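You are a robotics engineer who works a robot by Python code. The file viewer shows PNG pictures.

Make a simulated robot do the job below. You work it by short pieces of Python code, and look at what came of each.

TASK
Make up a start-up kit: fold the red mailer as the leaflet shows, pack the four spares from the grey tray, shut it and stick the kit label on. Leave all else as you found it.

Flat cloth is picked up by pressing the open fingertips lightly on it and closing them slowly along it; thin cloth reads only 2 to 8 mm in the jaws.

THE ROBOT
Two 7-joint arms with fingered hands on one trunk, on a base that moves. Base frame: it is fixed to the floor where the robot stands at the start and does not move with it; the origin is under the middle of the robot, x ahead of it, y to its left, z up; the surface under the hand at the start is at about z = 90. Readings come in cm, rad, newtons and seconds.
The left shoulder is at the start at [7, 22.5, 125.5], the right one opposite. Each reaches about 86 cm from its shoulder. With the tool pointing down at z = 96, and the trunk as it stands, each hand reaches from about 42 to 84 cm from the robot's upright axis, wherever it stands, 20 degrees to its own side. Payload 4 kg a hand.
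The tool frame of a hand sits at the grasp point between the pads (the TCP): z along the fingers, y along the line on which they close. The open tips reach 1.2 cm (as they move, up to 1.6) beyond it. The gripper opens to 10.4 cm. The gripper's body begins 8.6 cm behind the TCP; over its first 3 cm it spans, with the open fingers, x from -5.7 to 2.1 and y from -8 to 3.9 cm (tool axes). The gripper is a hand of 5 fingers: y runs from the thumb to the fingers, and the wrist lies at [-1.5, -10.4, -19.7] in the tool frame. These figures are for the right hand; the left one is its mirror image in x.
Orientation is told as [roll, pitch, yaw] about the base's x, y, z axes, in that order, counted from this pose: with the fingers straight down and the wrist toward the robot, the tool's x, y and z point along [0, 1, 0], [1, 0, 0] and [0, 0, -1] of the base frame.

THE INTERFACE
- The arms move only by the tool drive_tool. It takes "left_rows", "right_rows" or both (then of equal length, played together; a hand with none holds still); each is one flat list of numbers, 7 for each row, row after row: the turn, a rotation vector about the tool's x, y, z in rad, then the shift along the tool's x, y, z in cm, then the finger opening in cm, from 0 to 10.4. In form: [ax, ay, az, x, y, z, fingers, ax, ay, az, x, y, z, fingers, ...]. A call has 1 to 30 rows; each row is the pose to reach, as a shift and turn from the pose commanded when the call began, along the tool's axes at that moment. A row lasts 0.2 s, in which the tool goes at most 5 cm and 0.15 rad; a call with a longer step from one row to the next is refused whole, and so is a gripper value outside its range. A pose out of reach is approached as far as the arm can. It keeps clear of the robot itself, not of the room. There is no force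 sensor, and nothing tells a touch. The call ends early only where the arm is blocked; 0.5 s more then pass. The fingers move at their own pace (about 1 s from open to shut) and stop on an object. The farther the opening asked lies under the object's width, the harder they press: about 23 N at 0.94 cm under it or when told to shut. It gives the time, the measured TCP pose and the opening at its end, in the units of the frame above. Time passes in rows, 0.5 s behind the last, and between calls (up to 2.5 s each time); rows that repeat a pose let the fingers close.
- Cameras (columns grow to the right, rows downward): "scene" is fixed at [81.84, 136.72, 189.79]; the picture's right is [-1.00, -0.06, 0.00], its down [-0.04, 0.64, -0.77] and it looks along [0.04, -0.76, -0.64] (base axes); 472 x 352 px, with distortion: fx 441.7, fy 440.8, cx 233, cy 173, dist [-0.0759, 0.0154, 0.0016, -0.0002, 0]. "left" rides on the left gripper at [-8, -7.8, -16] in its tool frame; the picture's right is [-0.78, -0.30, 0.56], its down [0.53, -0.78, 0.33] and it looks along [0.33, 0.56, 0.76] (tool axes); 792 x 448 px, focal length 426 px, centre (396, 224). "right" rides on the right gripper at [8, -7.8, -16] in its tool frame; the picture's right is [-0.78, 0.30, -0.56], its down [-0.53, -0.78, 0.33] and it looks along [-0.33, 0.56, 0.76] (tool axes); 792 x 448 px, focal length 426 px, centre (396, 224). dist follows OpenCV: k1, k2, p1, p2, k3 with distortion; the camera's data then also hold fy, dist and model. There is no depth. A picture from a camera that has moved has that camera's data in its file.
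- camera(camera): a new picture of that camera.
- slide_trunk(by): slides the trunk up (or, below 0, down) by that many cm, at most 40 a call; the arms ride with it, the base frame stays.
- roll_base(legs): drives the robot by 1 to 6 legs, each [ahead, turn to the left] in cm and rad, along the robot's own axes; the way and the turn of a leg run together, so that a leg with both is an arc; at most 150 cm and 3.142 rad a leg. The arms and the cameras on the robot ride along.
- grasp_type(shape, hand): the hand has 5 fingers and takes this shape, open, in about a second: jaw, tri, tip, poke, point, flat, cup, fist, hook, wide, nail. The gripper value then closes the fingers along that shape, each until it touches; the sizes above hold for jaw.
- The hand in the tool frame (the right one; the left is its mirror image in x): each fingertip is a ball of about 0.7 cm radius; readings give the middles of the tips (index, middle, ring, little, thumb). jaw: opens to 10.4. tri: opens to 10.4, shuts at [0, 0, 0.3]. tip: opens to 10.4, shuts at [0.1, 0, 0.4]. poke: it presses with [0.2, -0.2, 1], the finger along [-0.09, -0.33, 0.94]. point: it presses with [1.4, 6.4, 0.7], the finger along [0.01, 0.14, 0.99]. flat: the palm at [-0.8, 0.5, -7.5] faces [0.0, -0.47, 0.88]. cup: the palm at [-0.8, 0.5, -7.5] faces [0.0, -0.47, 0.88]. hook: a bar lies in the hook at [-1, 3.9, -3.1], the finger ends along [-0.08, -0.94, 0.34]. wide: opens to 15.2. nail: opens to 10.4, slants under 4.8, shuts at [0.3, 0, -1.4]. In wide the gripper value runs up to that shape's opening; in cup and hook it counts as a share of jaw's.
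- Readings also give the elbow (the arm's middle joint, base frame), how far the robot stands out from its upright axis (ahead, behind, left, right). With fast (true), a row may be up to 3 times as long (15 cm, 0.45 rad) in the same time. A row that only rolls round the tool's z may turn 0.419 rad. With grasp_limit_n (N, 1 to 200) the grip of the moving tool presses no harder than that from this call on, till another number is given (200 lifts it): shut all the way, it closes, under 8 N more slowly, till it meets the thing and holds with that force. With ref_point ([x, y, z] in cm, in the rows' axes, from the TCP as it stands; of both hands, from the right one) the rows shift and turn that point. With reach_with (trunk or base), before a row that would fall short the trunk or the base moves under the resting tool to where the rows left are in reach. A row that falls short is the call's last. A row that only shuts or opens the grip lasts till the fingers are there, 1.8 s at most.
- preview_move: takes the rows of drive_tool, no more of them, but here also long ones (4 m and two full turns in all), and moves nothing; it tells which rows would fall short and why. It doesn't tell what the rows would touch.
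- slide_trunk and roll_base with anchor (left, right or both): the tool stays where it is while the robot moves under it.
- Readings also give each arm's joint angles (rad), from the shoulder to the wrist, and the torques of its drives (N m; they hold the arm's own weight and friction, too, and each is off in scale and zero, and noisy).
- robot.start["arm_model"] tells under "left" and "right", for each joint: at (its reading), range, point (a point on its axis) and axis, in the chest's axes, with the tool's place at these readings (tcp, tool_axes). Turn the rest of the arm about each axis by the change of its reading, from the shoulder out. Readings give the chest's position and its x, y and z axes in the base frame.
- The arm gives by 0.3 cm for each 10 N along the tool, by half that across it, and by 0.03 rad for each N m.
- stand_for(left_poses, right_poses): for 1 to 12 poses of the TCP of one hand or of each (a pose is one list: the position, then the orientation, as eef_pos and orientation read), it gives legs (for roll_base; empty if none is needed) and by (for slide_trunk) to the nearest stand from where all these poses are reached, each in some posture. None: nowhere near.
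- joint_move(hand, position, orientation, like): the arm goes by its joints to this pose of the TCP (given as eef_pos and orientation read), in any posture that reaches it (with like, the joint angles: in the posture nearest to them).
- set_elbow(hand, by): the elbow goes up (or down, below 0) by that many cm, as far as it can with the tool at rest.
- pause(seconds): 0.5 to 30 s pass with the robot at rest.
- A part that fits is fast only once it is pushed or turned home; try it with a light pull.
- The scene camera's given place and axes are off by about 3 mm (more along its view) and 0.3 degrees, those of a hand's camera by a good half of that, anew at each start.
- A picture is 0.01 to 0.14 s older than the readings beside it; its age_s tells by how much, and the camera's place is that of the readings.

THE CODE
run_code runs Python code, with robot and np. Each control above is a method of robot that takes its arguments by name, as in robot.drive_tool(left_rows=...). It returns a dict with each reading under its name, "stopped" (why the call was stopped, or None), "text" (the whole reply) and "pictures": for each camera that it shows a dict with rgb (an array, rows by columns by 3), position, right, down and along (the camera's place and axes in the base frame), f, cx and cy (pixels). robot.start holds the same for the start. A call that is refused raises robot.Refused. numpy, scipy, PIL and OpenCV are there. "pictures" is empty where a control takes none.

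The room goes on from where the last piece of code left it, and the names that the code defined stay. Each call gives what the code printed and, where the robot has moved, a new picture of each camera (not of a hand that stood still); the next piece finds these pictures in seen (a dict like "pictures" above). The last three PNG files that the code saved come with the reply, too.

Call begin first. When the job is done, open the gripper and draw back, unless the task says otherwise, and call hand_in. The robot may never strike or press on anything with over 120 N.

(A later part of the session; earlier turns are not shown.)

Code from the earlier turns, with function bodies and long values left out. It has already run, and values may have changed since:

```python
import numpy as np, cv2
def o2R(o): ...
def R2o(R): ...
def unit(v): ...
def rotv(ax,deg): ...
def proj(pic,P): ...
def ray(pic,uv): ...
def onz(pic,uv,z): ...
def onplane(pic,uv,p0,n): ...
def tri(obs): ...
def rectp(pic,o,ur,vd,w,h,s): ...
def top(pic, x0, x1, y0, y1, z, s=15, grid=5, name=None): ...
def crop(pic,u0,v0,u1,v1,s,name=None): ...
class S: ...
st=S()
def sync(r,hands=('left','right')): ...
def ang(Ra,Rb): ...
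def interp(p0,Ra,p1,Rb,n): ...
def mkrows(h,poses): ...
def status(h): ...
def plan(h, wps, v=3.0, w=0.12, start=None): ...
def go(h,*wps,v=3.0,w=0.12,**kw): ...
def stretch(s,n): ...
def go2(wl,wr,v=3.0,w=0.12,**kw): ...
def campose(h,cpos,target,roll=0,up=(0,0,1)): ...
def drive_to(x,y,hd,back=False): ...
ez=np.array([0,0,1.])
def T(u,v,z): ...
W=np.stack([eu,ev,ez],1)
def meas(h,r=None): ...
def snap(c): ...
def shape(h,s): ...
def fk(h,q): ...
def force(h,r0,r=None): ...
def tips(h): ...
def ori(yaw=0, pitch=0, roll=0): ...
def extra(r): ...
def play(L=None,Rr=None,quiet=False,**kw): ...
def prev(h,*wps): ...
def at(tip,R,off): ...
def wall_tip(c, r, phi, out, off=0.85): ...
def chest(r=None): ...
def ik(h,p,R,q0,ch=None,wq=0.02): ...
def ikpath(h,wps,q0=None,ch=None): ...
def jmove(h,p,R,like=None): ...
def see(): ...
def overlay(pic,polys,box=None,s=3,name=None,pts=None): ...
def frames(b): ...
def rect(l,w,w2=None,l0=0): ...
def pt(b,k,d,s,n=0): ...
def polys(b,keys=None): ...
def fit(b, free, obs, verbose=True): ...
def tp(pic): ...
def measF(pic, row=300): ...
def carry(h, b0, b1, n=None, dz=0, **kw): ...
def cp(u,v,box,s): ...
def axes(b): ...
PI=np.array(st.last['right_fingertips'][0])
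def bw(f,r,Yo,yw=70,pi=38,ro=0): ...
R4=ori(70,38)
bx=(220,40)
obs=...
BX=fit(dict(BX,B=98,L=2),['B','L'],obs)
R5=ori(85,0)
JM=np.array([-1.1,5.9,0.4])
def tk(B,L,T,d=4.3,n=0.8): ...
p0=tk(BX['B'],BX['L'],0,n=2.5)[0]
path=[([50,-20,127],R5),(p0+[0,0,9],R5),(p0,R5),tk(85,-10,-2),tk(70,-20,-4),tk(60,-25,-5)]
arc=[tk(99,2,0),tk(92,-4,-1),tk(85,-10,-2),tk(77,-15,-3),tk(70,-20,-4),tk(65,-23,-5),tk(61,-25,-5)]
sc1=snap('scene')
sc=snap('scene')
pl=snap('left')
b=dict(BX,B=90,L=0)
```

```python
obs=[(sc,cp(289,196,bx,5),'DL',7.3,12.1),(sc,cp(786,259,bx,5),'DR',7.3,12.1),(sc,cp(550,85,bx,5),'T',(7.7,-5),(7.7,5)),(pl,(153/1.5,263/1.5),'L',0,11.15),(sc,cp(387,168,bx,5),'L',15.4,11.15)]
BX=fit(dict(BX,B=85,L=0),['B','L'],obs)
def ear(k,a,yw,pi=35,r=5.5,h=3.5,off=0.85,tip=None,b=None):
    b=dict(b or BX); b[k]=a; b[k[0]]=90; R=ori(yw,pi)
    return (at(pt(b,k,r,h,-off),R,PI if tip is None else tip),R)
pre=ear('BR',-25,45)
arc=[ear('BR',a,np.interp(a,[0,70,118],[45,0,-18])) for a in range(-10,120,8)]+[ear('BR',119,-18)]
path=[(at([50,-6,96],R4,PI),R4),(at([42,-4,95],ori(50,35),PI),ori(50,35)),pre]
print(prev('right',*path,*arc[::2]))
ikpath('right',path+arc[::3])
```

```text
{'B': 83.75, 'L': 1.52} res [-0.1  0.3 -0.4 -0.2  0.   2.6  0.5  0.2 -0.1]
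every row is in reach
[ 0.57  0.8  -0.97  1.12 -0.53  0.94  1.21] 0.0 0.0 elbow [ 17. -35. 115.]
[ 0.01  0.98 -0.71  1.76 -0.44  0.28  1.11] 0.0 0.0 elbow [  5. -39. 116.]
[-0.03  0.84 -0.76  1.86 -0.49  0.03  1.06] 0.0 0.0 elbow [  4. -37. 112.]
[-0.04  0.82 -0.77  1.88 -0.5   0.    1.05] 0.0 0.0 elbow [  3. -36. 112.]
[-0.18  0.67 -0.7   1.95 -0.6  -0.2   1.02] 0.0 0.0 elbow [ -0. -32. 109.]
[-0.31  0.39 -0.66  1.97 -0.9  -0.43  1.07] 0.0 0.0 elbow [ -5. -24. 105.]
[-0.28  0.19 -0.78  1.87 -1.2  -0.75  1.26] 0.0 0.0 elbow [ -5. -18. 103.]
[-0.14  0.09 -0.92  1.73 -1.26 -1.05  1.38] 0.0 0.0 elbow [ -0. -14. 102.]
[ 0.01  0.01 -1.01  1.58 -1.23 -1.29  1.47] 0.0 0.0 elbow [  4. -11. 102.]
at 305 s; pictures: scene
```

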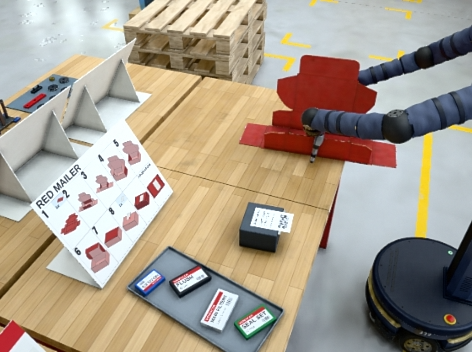

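```python
go('right',*path,v=2); print(st.last['right_joint angles'])
go('right',*arc[:10],v=0.8,w=0.08); print(st.last['right_joint angles'],st.last['right_joint torques'])
pr=snap('right'); overlay(pr,polys(dict(BX,BR=62)),None,1.5,'a.png')
print(prev('right',*arc[10:]))
```

```text
right pos [38.5  -2.55 90.36] err [0.12 0.   0.05] rot 0.005 w 9.61
[-0.03, 0.841, -0.759, 1.857, -0.412, 0.03, 0.986]
right pos [36.44  7.88 90.35] err [-0.02  0.04  0.04] rot 0.004 w 0.00
[-0.422, 0.014, -0.59, 1.869, -1.258, -0.527, 1.133] [2.6, -3.91, -2.17, 7.91, -0.3, 0.63, -0.06]
every row is in reach
at 316 s; pictures: scene, right, a.png
```

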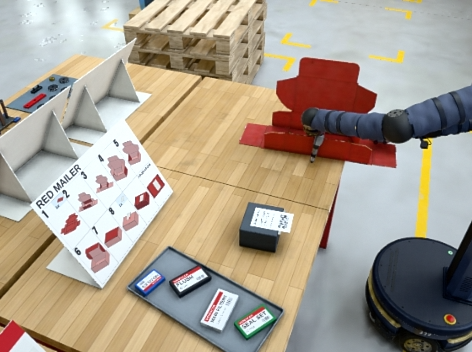

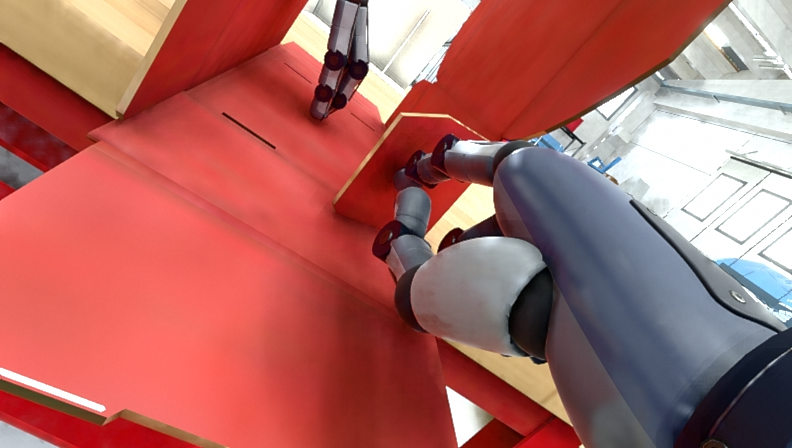

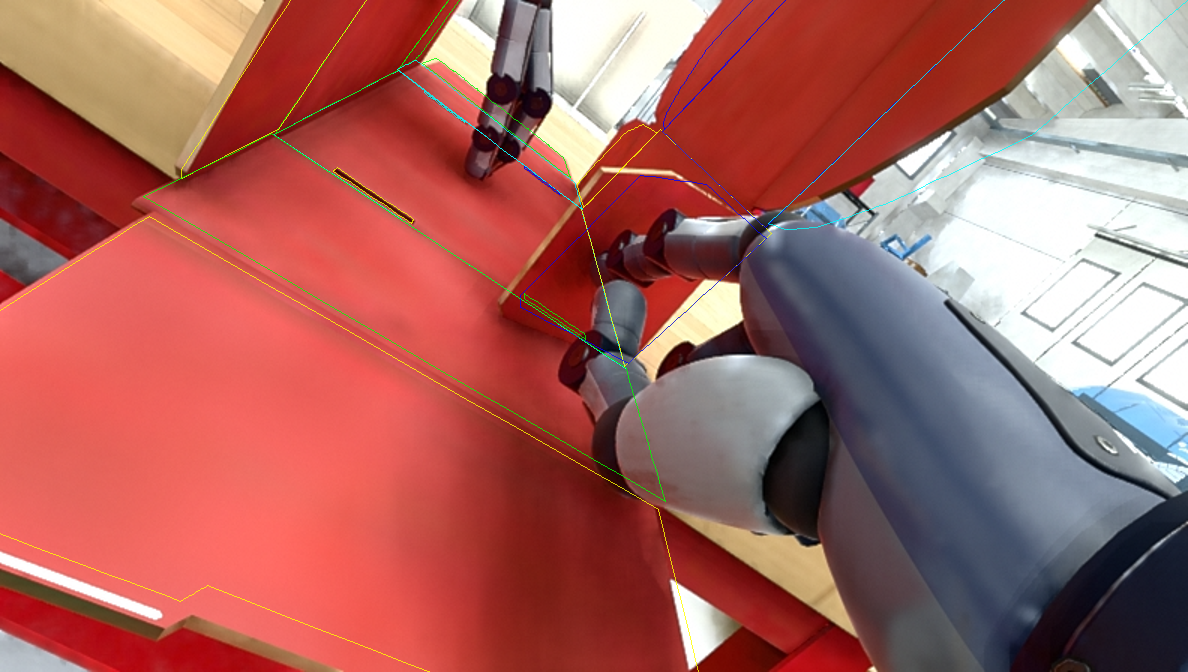

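```python
go('right',*arc[10:],v=0.8,w=0.08); print(st.last['right_joint angles'],st.last['right_joint torques'])
pr=snap('right'); overlay(pr,polys(dict(BX,BR=116,B=88),['BR','base','B']),None,1.5,'a.png')
robot.pause(seconds=6)
go('right',*[ear('BR',a,-15) for a in range(112,60,-8)],v=0.8,w=0.08)
pr=snap('right'); pl=snap('left'); b=dict(BX,BR=90)
overlay(pr,polys(b,['BR','base','B']),None,1.5,'b.png'); overlay(pl,polys(b,['BR','base','B']),None,1.5,'c.png')
```

```text
right pos [41.31 11.37 90.32] err [0.04 0.07 0.01] rot 0.004 w 0.00
[-0.045, -0.089, -0.902, 1.529, -1.328, -1.23, 1.456] [6.56, -6.68, -0.46, 7.36, -0.86, 0.24, -0.07]
right pos [36.41  9.74 90.32] err [ 0.14 -0.05  0.01] rot 0.008 w 0.00
at 330 s; pictures: scene, right, a.png, b.png, c.png
```

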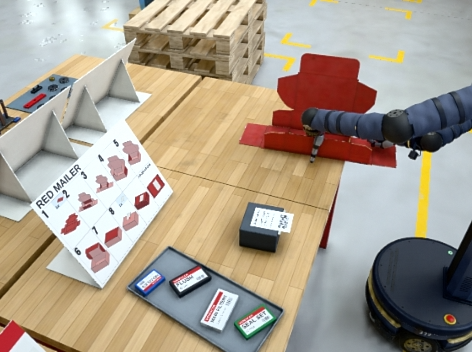

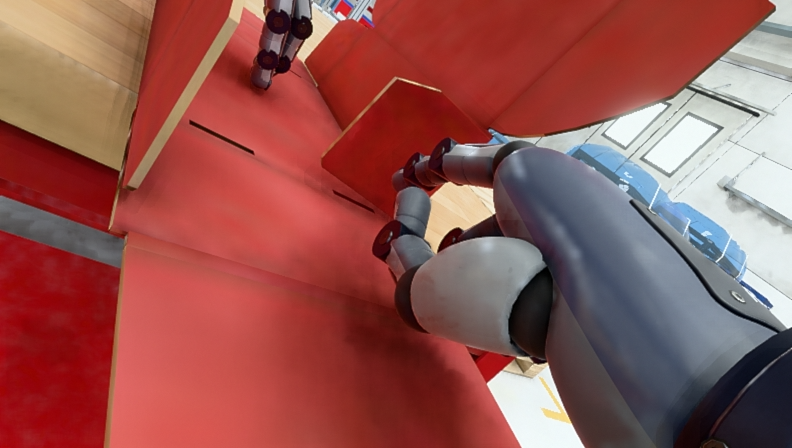

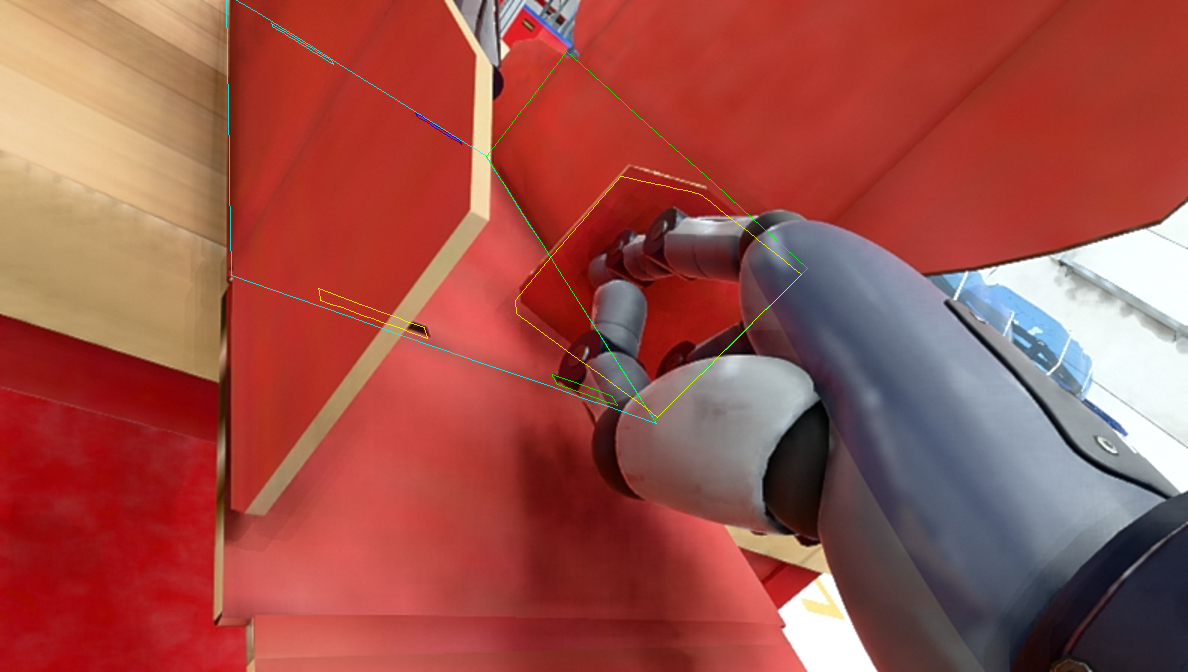

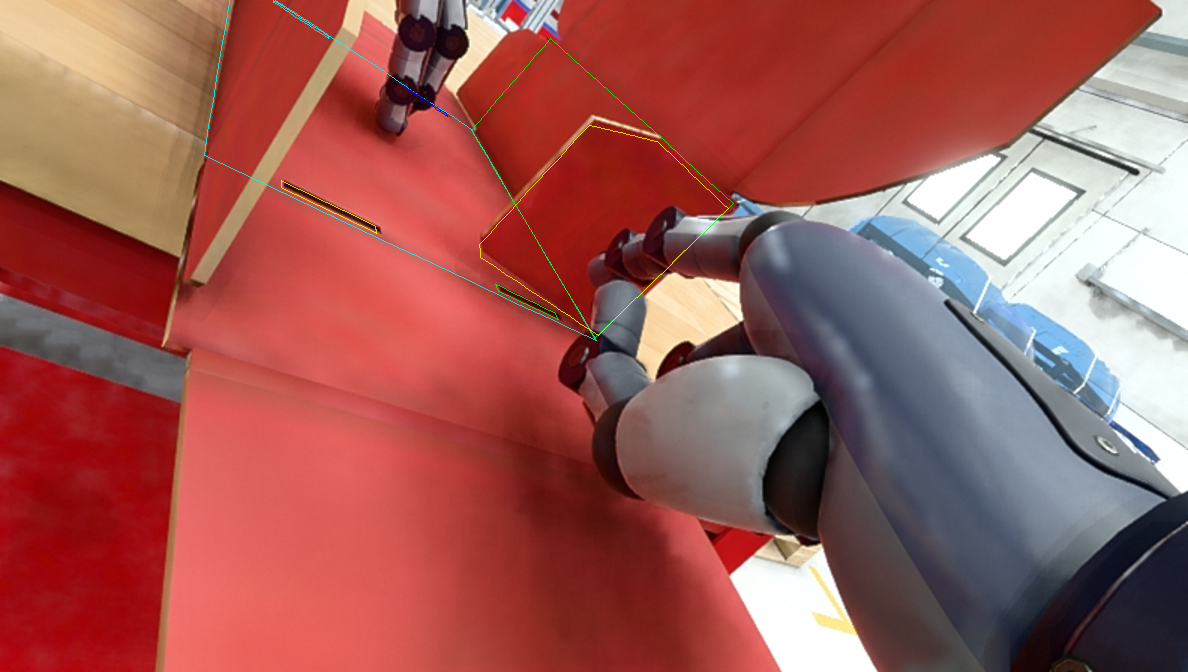

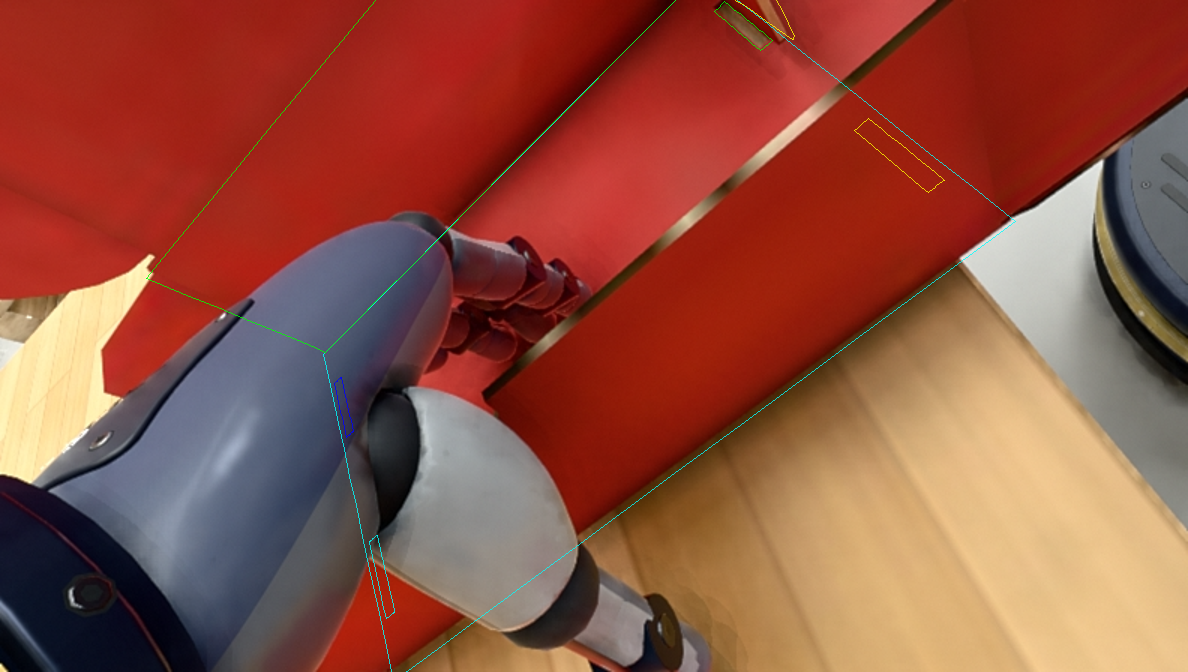

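```python
BX.update(BR=92,B=82.5)
Rq=ori(-8,35)
pre=ear('FR',-25,-8)
arc=[ear('FR',a,np.interp(a,[0,118],[-8,5])) for a in range(-10,118,8)]+[ear('FR',117,5)]
path=[(at([39,11,102],Rq,PI),Rq),(pre[0]+[0,0,8],Rq),pre]
print(prev('right',*path,*arc[::2]))
ikpath('right',path+arc[::4]); print(st.last['left_elbow'],W.T@st.last['left_elbow'])
```

```text
right hand would fall short: row 3 (row 3: the arm would meet the robot's body; short by 3.9 cm and 0.0 rad; another posture of the arm reaches the last pose; with reach_with the robot looks for a place from which the rows are in reach)
[-0.16  0.1  -1.06  2.   -1.24 -1.29  1.19] 0.0 0.0 elbow [ -1. -15. 102.]
[ 0.03 -0.19 -1.28  1.61 -1.25 -1.5   1.3 ] 0.0 0.0 elbow [  5.  -5. 103.]
[ 0.08 -0.17 -1.33  1.36 -1.22 -1.47  1.56] 0.0 0.0 elbow [  6.  -5. 103.]
[ 0.05 -0.13 -1.32  1.42 -1.24 -1.46  1.54] 0.0 0.0 elbow [  5.  -7. 103.]
[ 0.01 -0.02 -1.27  1.56 -1.25 -1.38  1.5 ] 0.0 0.0 elbow [  4. -10. 102.]
[ 0.01  0.09 -1.22  1.66 -1.19 -1.27  1.46] 0.0 0.0 elbow [  4. -14. 102.]
[ 0.07  0.15 -1.18  1.69 -1.11 -1.17  1.43] 0.0 0.0 elbow [  6. -16. 102.]
[ 0.14  0.17 -1.16  1.66 -1.02 -1.09  1.42] 0.0 0.0 elbow [  8. -17. 103.]
[42.95, 33.36, 122.87] [ 31.08655054  44.62307111 122.87      ]
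at 332 s; pictures: scene
```

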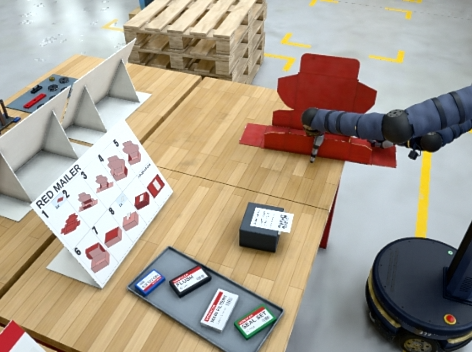

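```python
for yw,pi in ((0,20),(3,15),(0,25),(3,28)):
    Rq=ori(yw,pi)
    pre=ear('FR',-18,yw,pi,r=5.8)
    arc=[ear('FR',a,np.interp(a,[0,118],[yw,5]),pi,r=5.8) for a in list(range(-10,118,8))+[117]]
    path=[(at([39,11,102],Rq,PI),Rq),(pre[0]+[0,0,8],Rq),pre]
    print(yw,pi,prev('right',*path,*arc[::2]))
```

```text
0 20 every row is in reach
3 15 every row is in reach
0 25 every row is in reach
3 28 every row is in reach
at 334 s; pictures: scene
```

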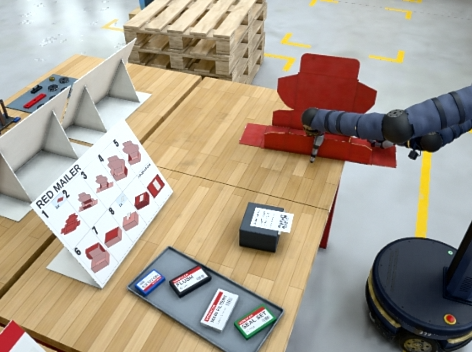

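```python
yw,pi=0,25; Rq=ori(yw,pi)
pre=ear('FR',-18,yw,pi,r=5.8)
arc=[ear('FR',a,np.interp(a,[0,118],[yw,5]),pi,r=5.8) for a in list(range(-10,118,8))+[117]]
go('right',(at([39,11,102],Rq,PI),Rq),(pre[0]+[0,0,8],Rq),v=2); go('right',pre,v=1.5)
go('right',*arc,v=0.8,w=0.08); print(st.last['right_joint angles'],st.last['right_joint torques'])
pr=snap('right'); overlay(pr,polys(dict(BX,FR=115),['FR','base','F']),None,1.5,'a.png')
robot.pause(seconds=6)
go('right',*[ear('FR',a,5,pi,r=5.8) for a in range(112,60,-8)],v=0.8,w=0.08)
pr=snap('right'); pl=snap('left'); b=dict(BX,FR=90)
overlay(pr,polys(b,['FR','base','F','BR']),None,1.5,'b.png'); overlay(pl,polys(b,['FR','base','F','BR']),None,1.5,'c.png')
```

```text
right pos [32.32 22.13 99.27] err [0.07 0.11 0.02] rot 0.003 w 0.00
right pos [32.32 21.91 91.2 ] err [ 0.07 -0.11 -0.05] rot 0.003 w 0.00
right pos [40.61 14.16 91.18] err [ 0.2  -0.1  -0.07] rot 0.007 w 0.00
[0.347, 0.234, -1.319, 1.77, -0.656, -1.309, 1.361] [10.55, -3.58, 3.5, 6.2, -0.98, 0.24, 0.02]
right pos [35.31 14.31 91.24] err [ 0.14 -0.06 -0.01] rot 0.007 w 9.59
at 359 s; pictures: scene, right, a.png, b.png, c.png
```

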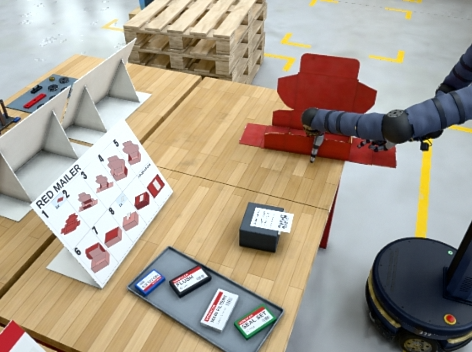

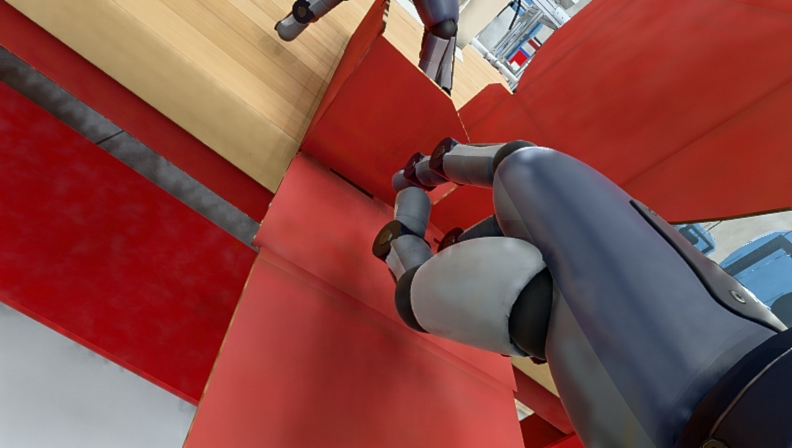

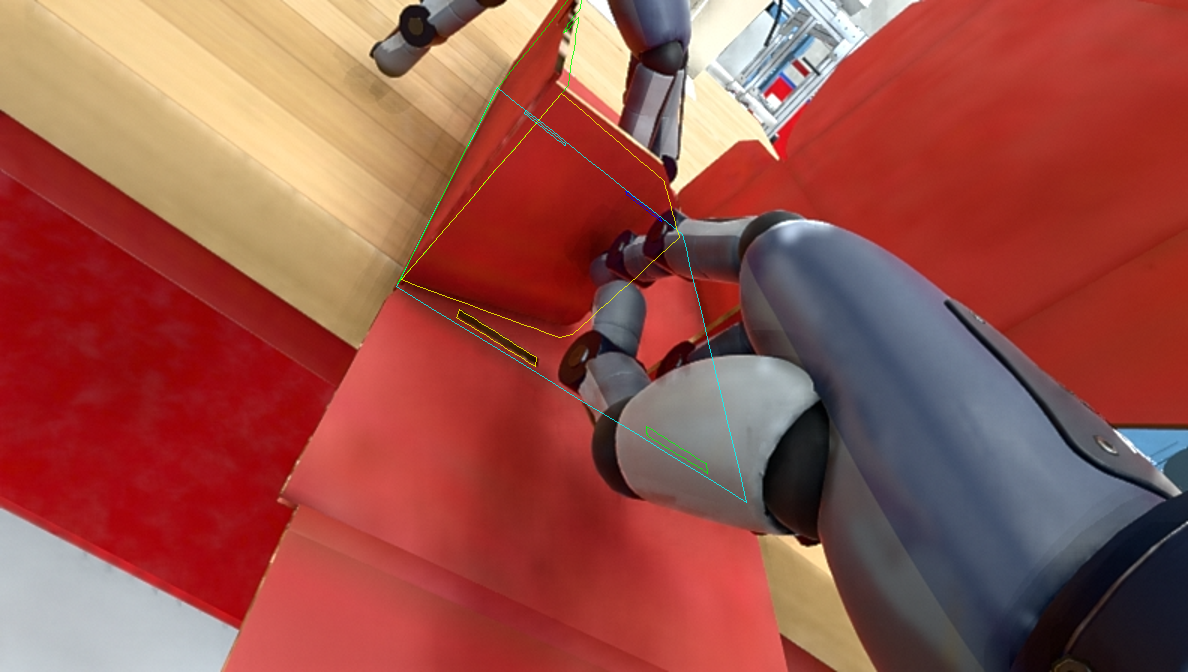

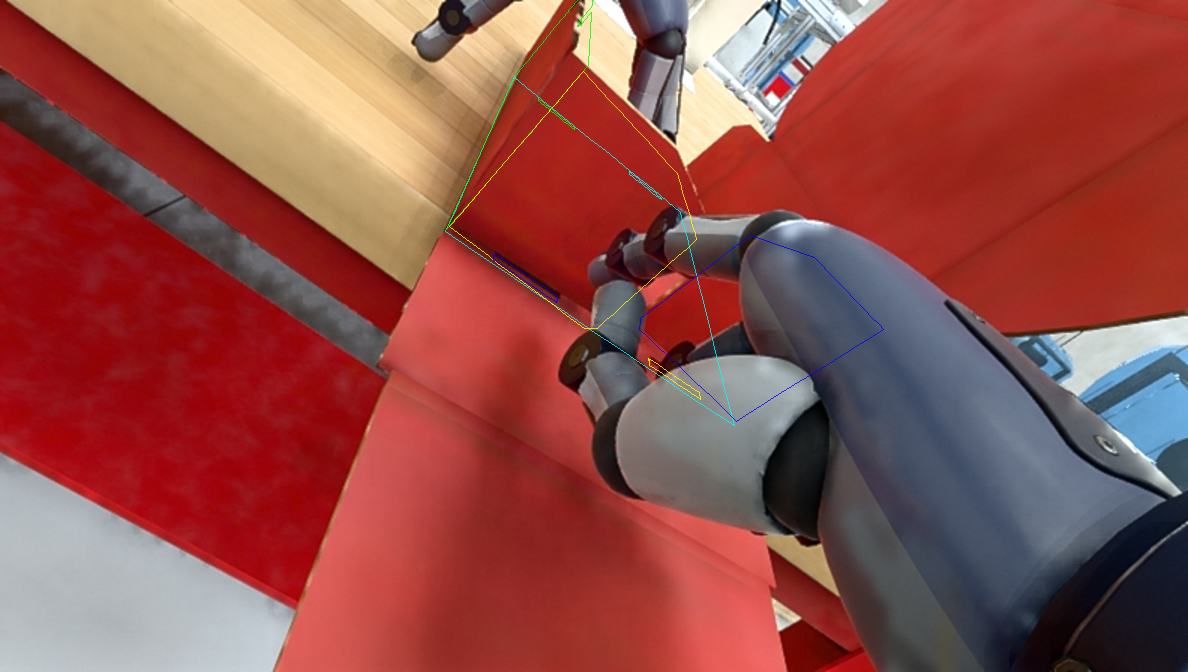

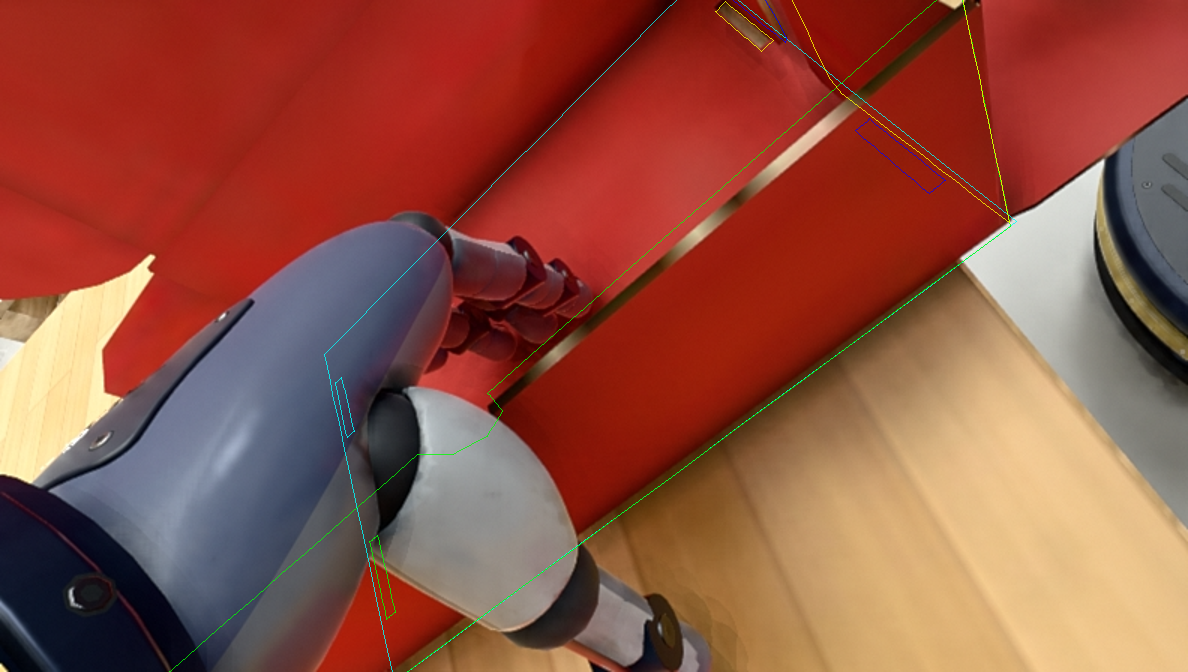

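```python
BX.update(FR=93,F=90.5)
Rq=ori(5,20)
path=[(at([36,14,97],Rq,PI),Rq),(at([34,4,96],Rq,PI),Rq),(at([34,-10,97],ori(5,10),PI),ori(5,10)),([42,-32,108],ori(15,0))]
print(prev('right',*path)); go('right',*path,v=2); print(st.last['right_joint angles'])
o,X,Y=axes(BX)
pg=o-7.95*X-0.1*X+ez*4.7; Rg=ori(BX['yaw'],0)
go('left',([55.5,21.8,93],ori(-90,-3)),(pg,Rg,8),v=1); go('left',(None,None,2,4),(None,None,0,2),(None,None,0,3),grasp_limit_n=20); print(st.last['left_fingertips'])
```

```text
every row is in reach
right pos [ 42.04 -32.05 107.93] err [ 0.04 -0.05 -0.07] rot 0.004 w 9.59
[0.517, 1.616, -0.785, 1.988, 1.375, -0.674, 0.206]
left pos [55.32 22.87 95.19] err [ 0.02 -0.05  0.19] rot 0.007 w 7.84
left pos [55.28 22.85 95.17] err [-0.02 -0.06  0.17] rot 0.007 w 0.01
[[-0.2, 0.5, 0.38], [1.08, 0.51, 0.33], [2.64, 0.41, -0.07], [4.21, 0.17, -1.2], [0.0, -0.74, 0.33]]
at 375 s; pictures: scene, right, left
```

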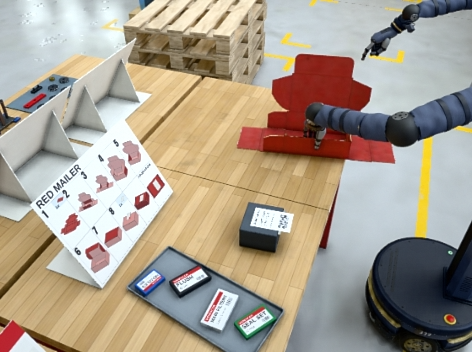

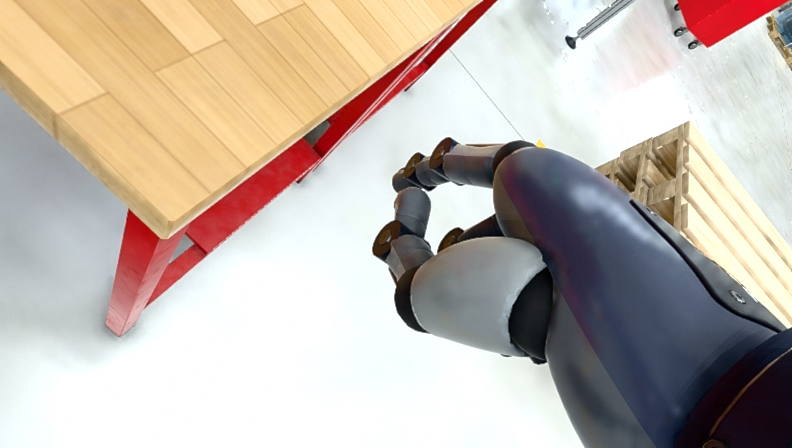

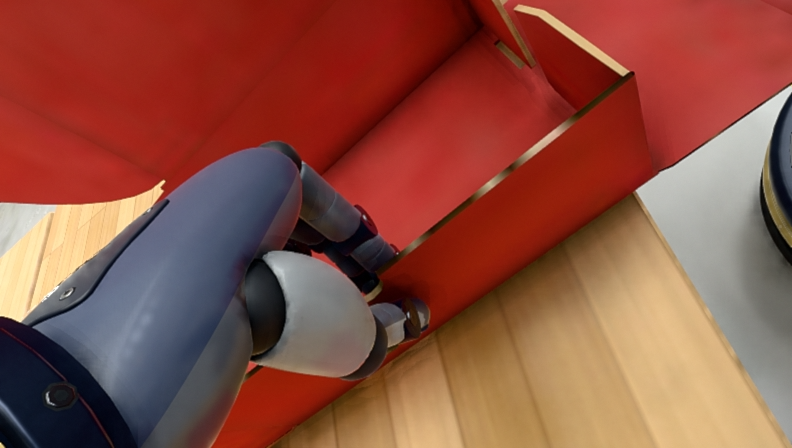

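```python
b1=dict(BX,yaw=-40,x=55,y=8); carry('left',BX,b1); BX=b1
b1=dict(BX,yaw=0,x=48.8,y=4); carry('left',BX,b1); BX=b1
V={k:snap(k) for k in ('scene','left','right')}
overlay(V['scene'],polys(BX),(240,30,430,200),5,'a.png'); overlay(V['left'],polys(BX),None,1.5,'b.png')
```

```text
left pos [48.86 13.24 95.1 ] err [0.03 0.07 0.1 ] rot 0.009 w 0.01
left pos [40.71  4.13 95.13] err [-0.04  0.13  0.13] rot 0.006 w 0.01
at 382 s; pictures: scene, left, a.png, b.png
```

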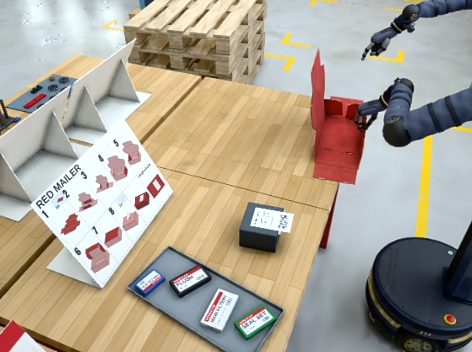

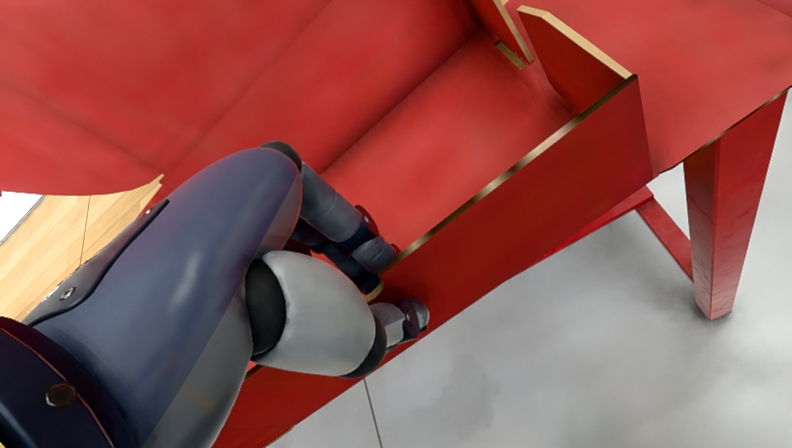

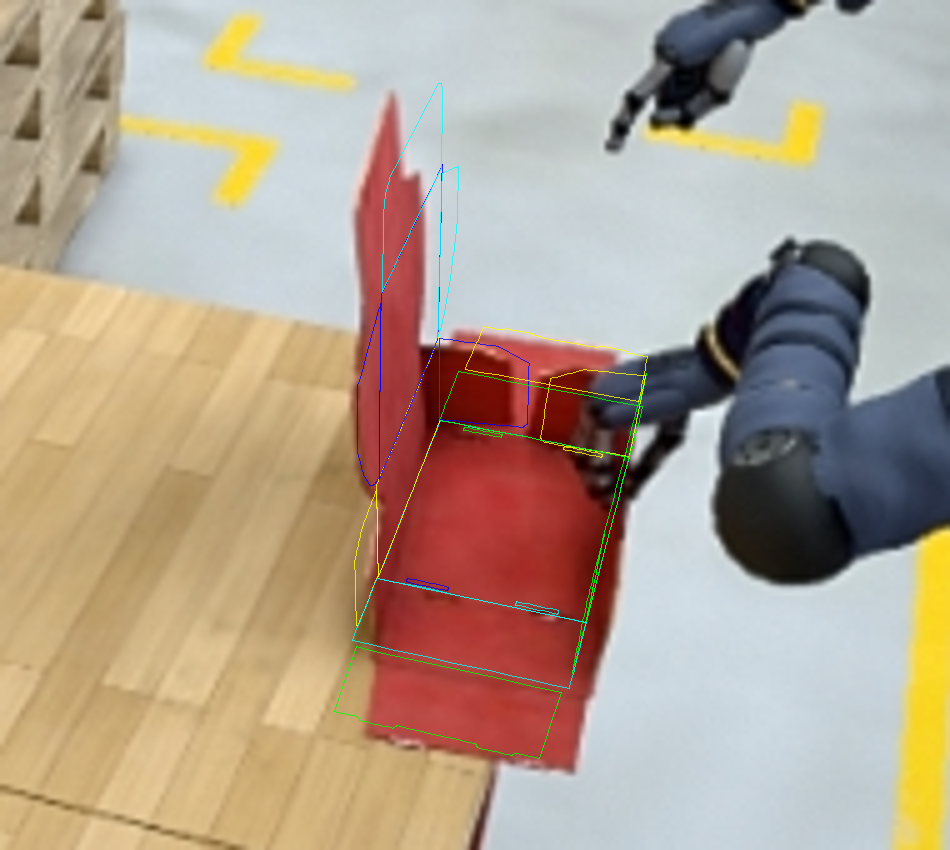

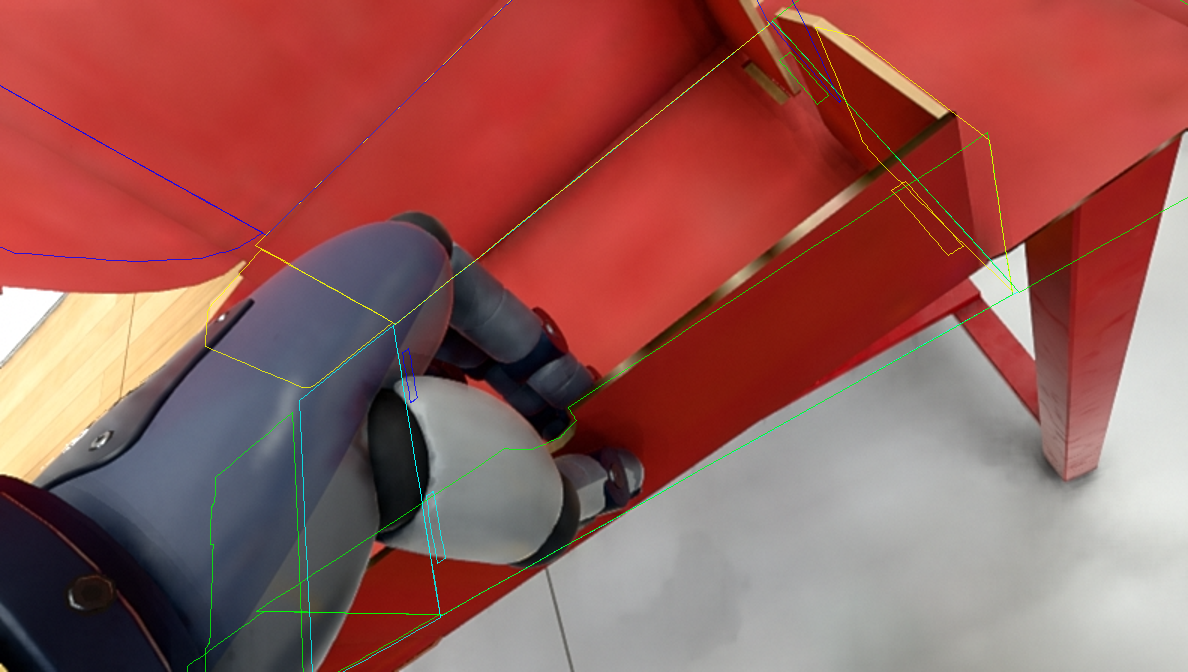

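```python
go('left',(None,None,2,4),(None,None,6,3),grasp_limit_n=200)
go('left',([40.5,6,104],ori(0)),([42,24,110],ori(-25,0),10.4),v=2)
shape('right','jaw')
go('right',([40,-12,110],ori(15,0),10.4))
V={k:snap(k) for k in ('scene','left','right')}
b=dict(BX,yaw=5)
overlay(V['right'],polys(b),None,1.5,'a.png'); overlay(V['left'],polys(b),None,1.5,'b.png')
```

```text
left pos [40.88  4.14 95.05] err [0.13 0.14 0.05] rot 0.005 w 6.03
left pos [ 42.    24.14 110.05] err [0.   0.14 0.05] rot 0.006 w 10.17
right pos [ 40.02 -12.05 110.  ] err [ 0.02 -0.05  0.  ] rot 0.003 w 10.02
at 393 s; pictures: scene, right, left, a.png, b.png
```

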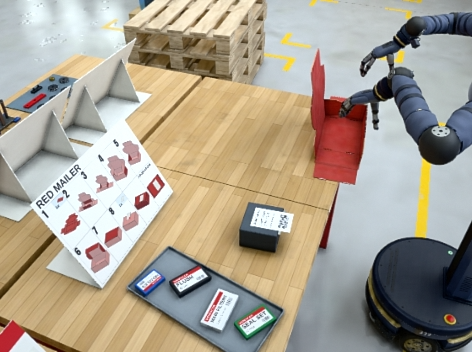

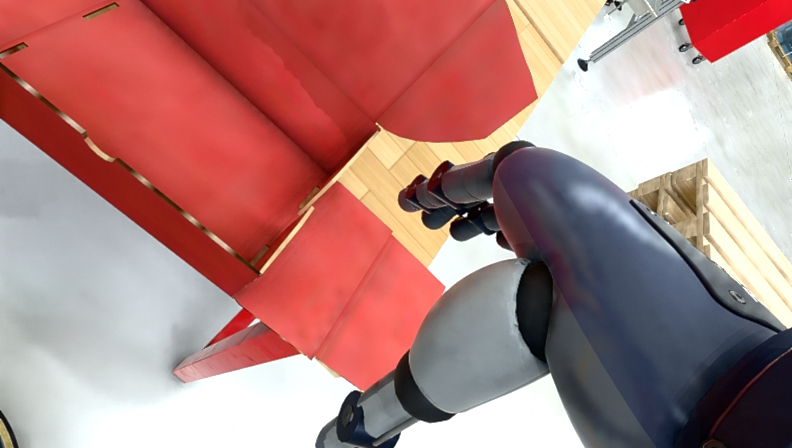

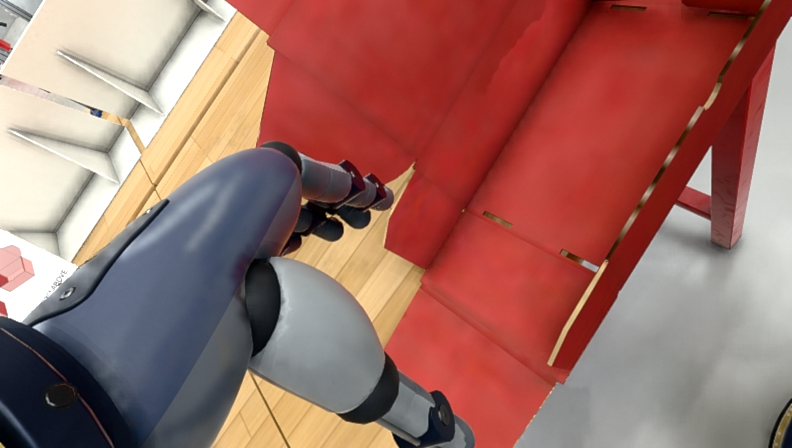

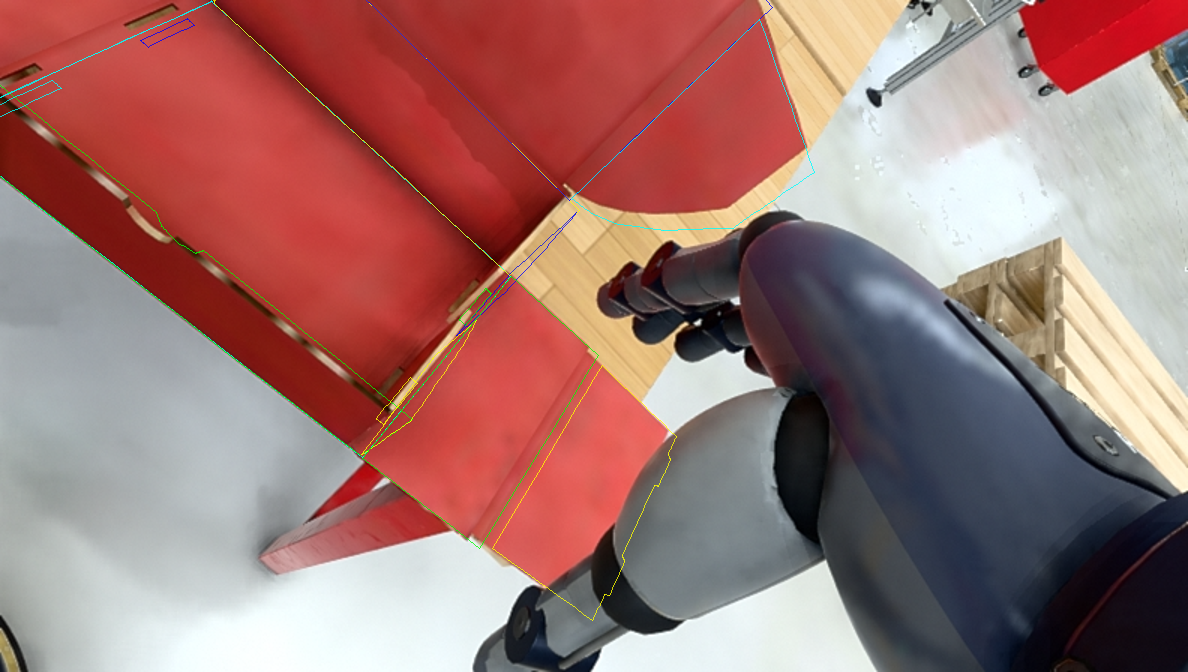

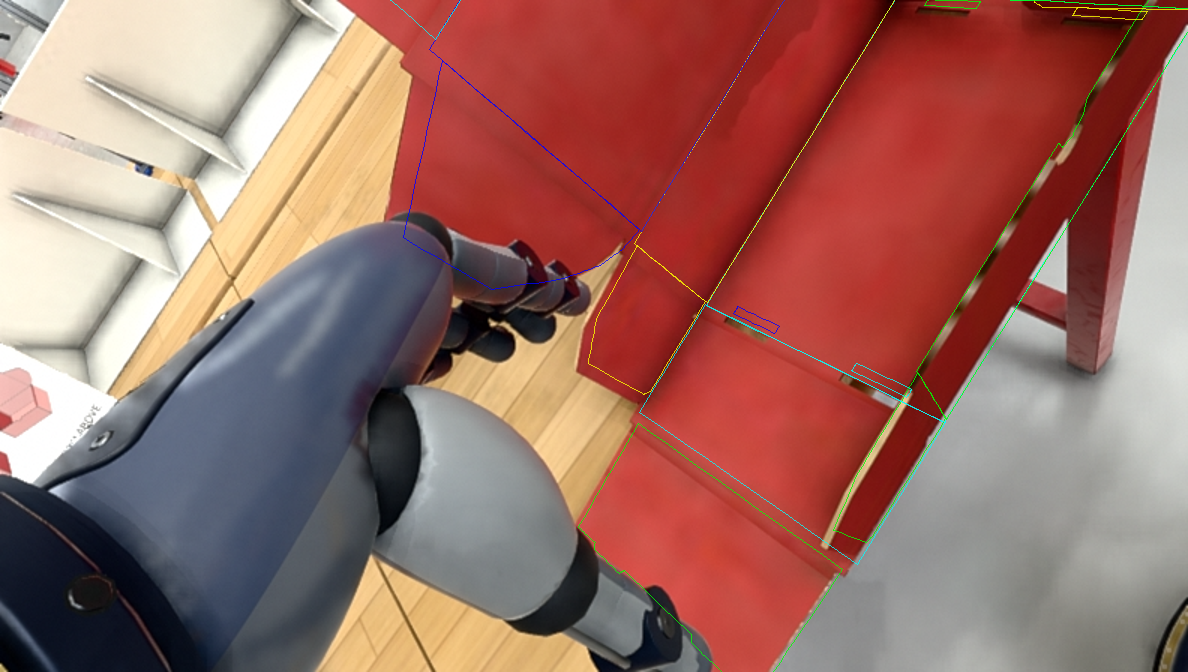

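```python
l,r_=V['left'],V['right']
obs=[(l,(484,212.5),'base',5.8,11.6),(l,(511,225),'base',2.6,11.6),(l,(560,251),'base',-2.6,11.6),(l,(612,7),'base',5.8,-11.6),(l,(646,8),'base',2.6,-11.6),
(r_,(117,5),'base',5.8,11.6),(r_,(84,17),'base',2.6,11.6),(r_,(26,45),'base',-2.6,11.6),(r_,(445,287),'IR',7.9,7.3),(r_,(310,359),'SR',8.4,-8),(l,(564,384),'SL',8.4,-8),
(l,(267,42),'L',15.4,11.15),(l,(415,163),'L',0,11.15),(r_,(537,98),'DR',7.3,12.1),(r_,(380,126),'L',0,-11.15),(r_,(200,224),'F',(8.15,-5),(8.15,5)),(l,(649,196),'F',(8.15,-5),(8.15,5))]
BX=fit(dict(BX,yaw=5),['x','y','yaw','B','L','F'],obs)
o,X,Y=axes(BX)
def holdpose(h,Xf=0.5,Yf=0,z=90.7,pitch=-3,b=None):
    o,X,Y=axes(b or BX); R=ori((b or BX)['yaw'],pitch); p=o+(Xf-5.9)*X+Yf*Y; p[2]=z; return p,R
p,R=holdpose('right',Xf=-0.5,Yf=-1)
print(prev('right',(p+[0,0,12],R),(p,R)))
go('right',(p+[0,0,13],R)); go('right',(p+[0,0,2],R),v=2); r0=st.last; go('right',(p,R),v=0.7); print(np.round(force('right',r0),1),np.round(tips('right'),1))
```

```text
{'x': 48.77, 'y': 4.9, 'yaw': 4.71, 'B': 77.09, 'L': 2.49, 'F': 88.09} res [ 0.4  1.1  0.4  2.2  2.   1.8  0.6  1.5  0.6  3.3  2.2  0.9  3.5  2.8
  1.7  0.9 -0.2 -0.8  0.7  0.3 -1.3  0.9  0.8  1.   1.1 -3.3  0.3 -0.9
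 -4.6 -3.3  0.9 -0.9]
every row is in reach
right pos [ 42.47   3.39 103.7 ] err [-0.01  0.01  0.  ] rot 0.006 w 10.02
right pos [42.49  3.54 92.79] err [0.01 0.15 0.09] rot 0.007 w 10.02
right pos [42.53  3.59 91.42] err [0.05 0.21 0.72] rot 0.028 w 9.86
[-1.8 -1.3 16.1] [[48.2  4.8 91. ]
 [48.3  2.9 90.9]
 [48.6  1.5 91.3]
 [48.7 -0.2 93.2]
 [36.6  3.1 91.4]]
at 398 s; pictures: scene, right
```

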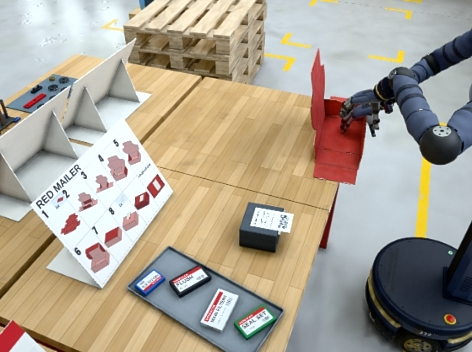

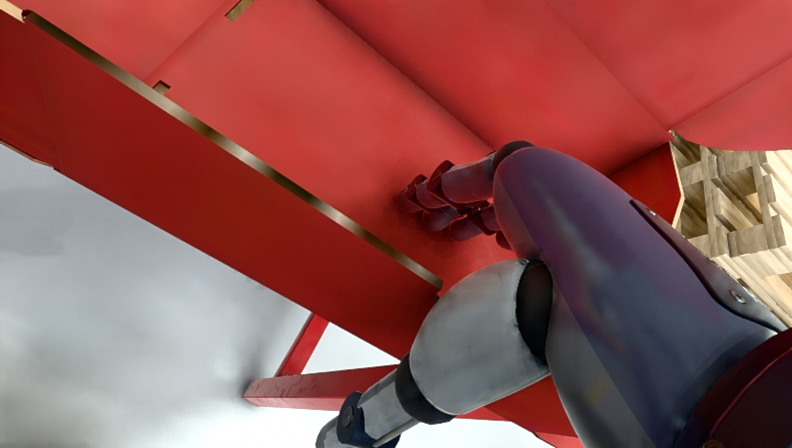

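```python
shape('left','point'); go('left',(None,None,0,2)); print(st.last['left_fingertips'])
PL=np.array([-1.4,6.26,-0.06])
y0=BX['yaw']
for ywb,pi in ((-95,25),(-92,15)):
    preB=ear('BL',-35,y0+ywb,pi,r=5.8,tip=PL)
    arcB=[ear('BL',a,y0+np.interp(a,[0,118],[ywb,-80]),pi,r=5.8,tip=PL) for a in list(range(-22,118,8))+[118]]
    print(prev('left',(preB[0]+[0,6,8],preB[1]),preB,*arcB[::2]))
ikpath('left',[(preB[0]+[0,6,8],preB[1]),preB]+arcB[::5])
preF=ear('FL',-25,y0-30,25,r=5.8,tip=PL)
arcF=[ear('FL',a,y0+np.interp(a,[0,118],[-35,-80]),25,r=5.8,tip=PL) for a in list(range(-10,118,8))+[117]]
print(prev('left',(preF[0]+[0,0,8],preF[1]),preF,*arcF[::2]))
```

```text
left pos [ 41.96  23.93 110.11] err [-0.04 -0.07  0.11] rot 0.008 w 0.00
[[-1.4, 6.31, 0.0], [1.02, -0.75, -5.76], [2.56, -0.93, -6.29], [3.7, -0.91, -6.76], [-1.77, 3.11, -2.63]]
left hand would fall short: row 1, 2, 3, 4 (row 1: the arm is stretched; short by 1.3 cm and 0.07 rad; another posture of the arm reaches the last pose; with reach_with the robot looks for a place from which the rows are in reach)
left hand would fall short: row 2 (row 2: the arm is stretched; short by 3.7 cm and 0.0 rad; another posture of the arm reaches the last pose; with reach_with the robot looks for a place from which the rows are in reach)
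[ 1.12  0.41 -0.76  0.39  1.76 -1.53 -1.75] 0.01 0.0 elbow [ 31.  44. 123.]
[ 1.09  0.22 -0.72  0.14  1.71 -1.4  -1.92] 0.6 0.015 elbow [ 32.  38. 121.]
[ 1.05  0.26 -0.7   0.21  1.7  -1.41 -1.89] 0.07 0.002 elbow [ 32.  39. 121.]
[ 0.79  0.49 -0.7   0.83  1.74 -1.32 -1.59] 0.0 0.0 elbow [ 25.  46. 115.]
[ 0.62  0.59 -0.68  1.17  1.7  -1.17 -1.38] 0.0 0.0 elbow [ 21.  49. 113.]
[ 0.55  0.59 -0.69  1.34  1.6  -1.05 -1.2 ] 0.0 0.0 elbow [ 19.  49. 112.]
every row is in reach
at 401 s; pictures: scene, left
```

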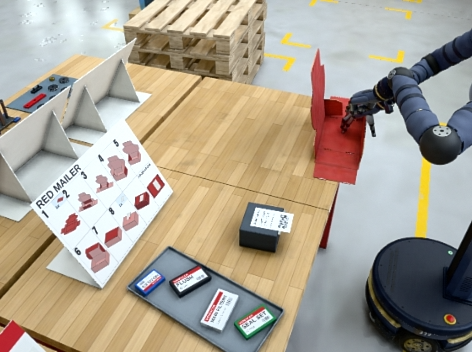

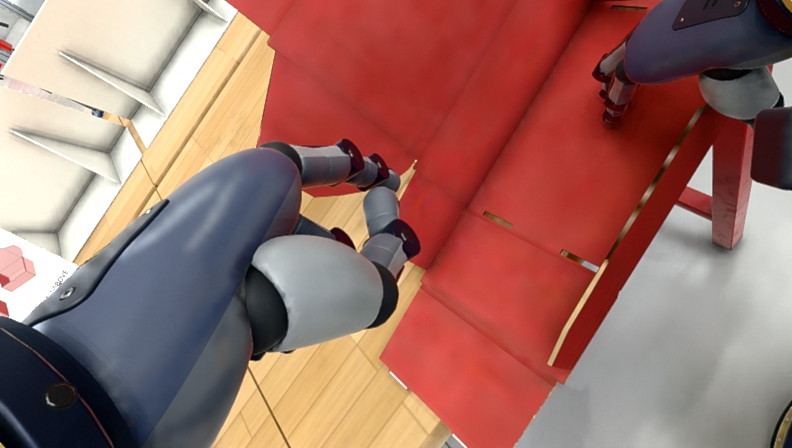

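```python
p,R=holdpose('right',Xf=-0.5,Yf=-1)
go('right',(p+[0,0,2],R),v=1)
r=robot.slide_trunk(by=-8,anchor='both'); st.last=r; print(extra(r),r['stopped'],status('left'),status('right')); sync(r)
r0=st.last; go('right',(p+[0,0,.15],R),v=0.7); print(np.round(force('right',r0),1))
print(prev('left',(preF[0]+[0,0,8],preF[1]),preF,*arcF[::2]))
go('left',(preF[0]+[0,0,9],preF[1]),v=2); go('left',preF,v=1.5)
go('left',*arcF,v=0.8,w=0.08); print(st.last['left_joint angles'],st.last['left_joint torques'])
robot.pause(seconds=6)
go('left',*[ear('FL',a,y0-80,25,r=5.8,tip=PL) for a in range(112,60,-8)],v=0.8,w=0.08)
pr=snap('right'); pl=snap('left'); b=dict(BX,FL=90)
overlay(pr,polys(b,['FL','base','F','BL']),None,1.5,'b.png'); overlay(pl,polys(b,['FL','base','F','BL']),None,1.5,'c.png')
```

```text
right pos [42.44  3.39 92.74] err [-0.04  0.01  0.04] rot 0.002 w 10.18
[] None left pos [ 42.33  24.15 110.17] err [0.33 0.15 0.17] rot 0.006 w 0.00 right pos [42.41  3.36 92.71] err [-0.07 -0.02  0.01] rot 0.002 w 10.18
right pos [42.57  3.37 91.65] err [ 0.1  -0.01  0.8 ] rot 0.027 w 10.13
[ 1.   1.1 11.5]
left hand would fall short: row 1, 2, 3 (row 1: joint 4 at its end (1 is at the shoulder); short by 9.5 cm and 0.262 rad; another posture of the arm reaches the last pose; with reach_with the robot looks for a place from which the rows are in reach)
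NOTE None ['left hand out of reach, approached as far as the arm can: row 4 (row 4: joint 4 at its end (1 is at the shoulder); short by 1.8 cm and 0.052 rad)'] ['left']
left pos [ 38.    24.21 106.33] err [ 6.26 -0.28  6.08] rot 0.270 w 0.00
Traceback (most recent call last):
  File "code59", line 7, in <module>
    go('left',(preF[0]+[0,0,9],preF[1]),v=2); go('left',preF,v=1.5)
    ~~^^^^^^^^^^^^^^^^^^^^^^^^^^^^^^^^^^^^^^
  File "code15", line 20, in play
    sync(r,list(seq) if r['stopped'] else far); raise RuntimeError('move fell short')
                                                ^^^^^^^^^^^^^^^^^^^^^^^^^^^^^^^^^^^^^
RuntimeError: move fell short
at 406 s; pictures: scene, left
```

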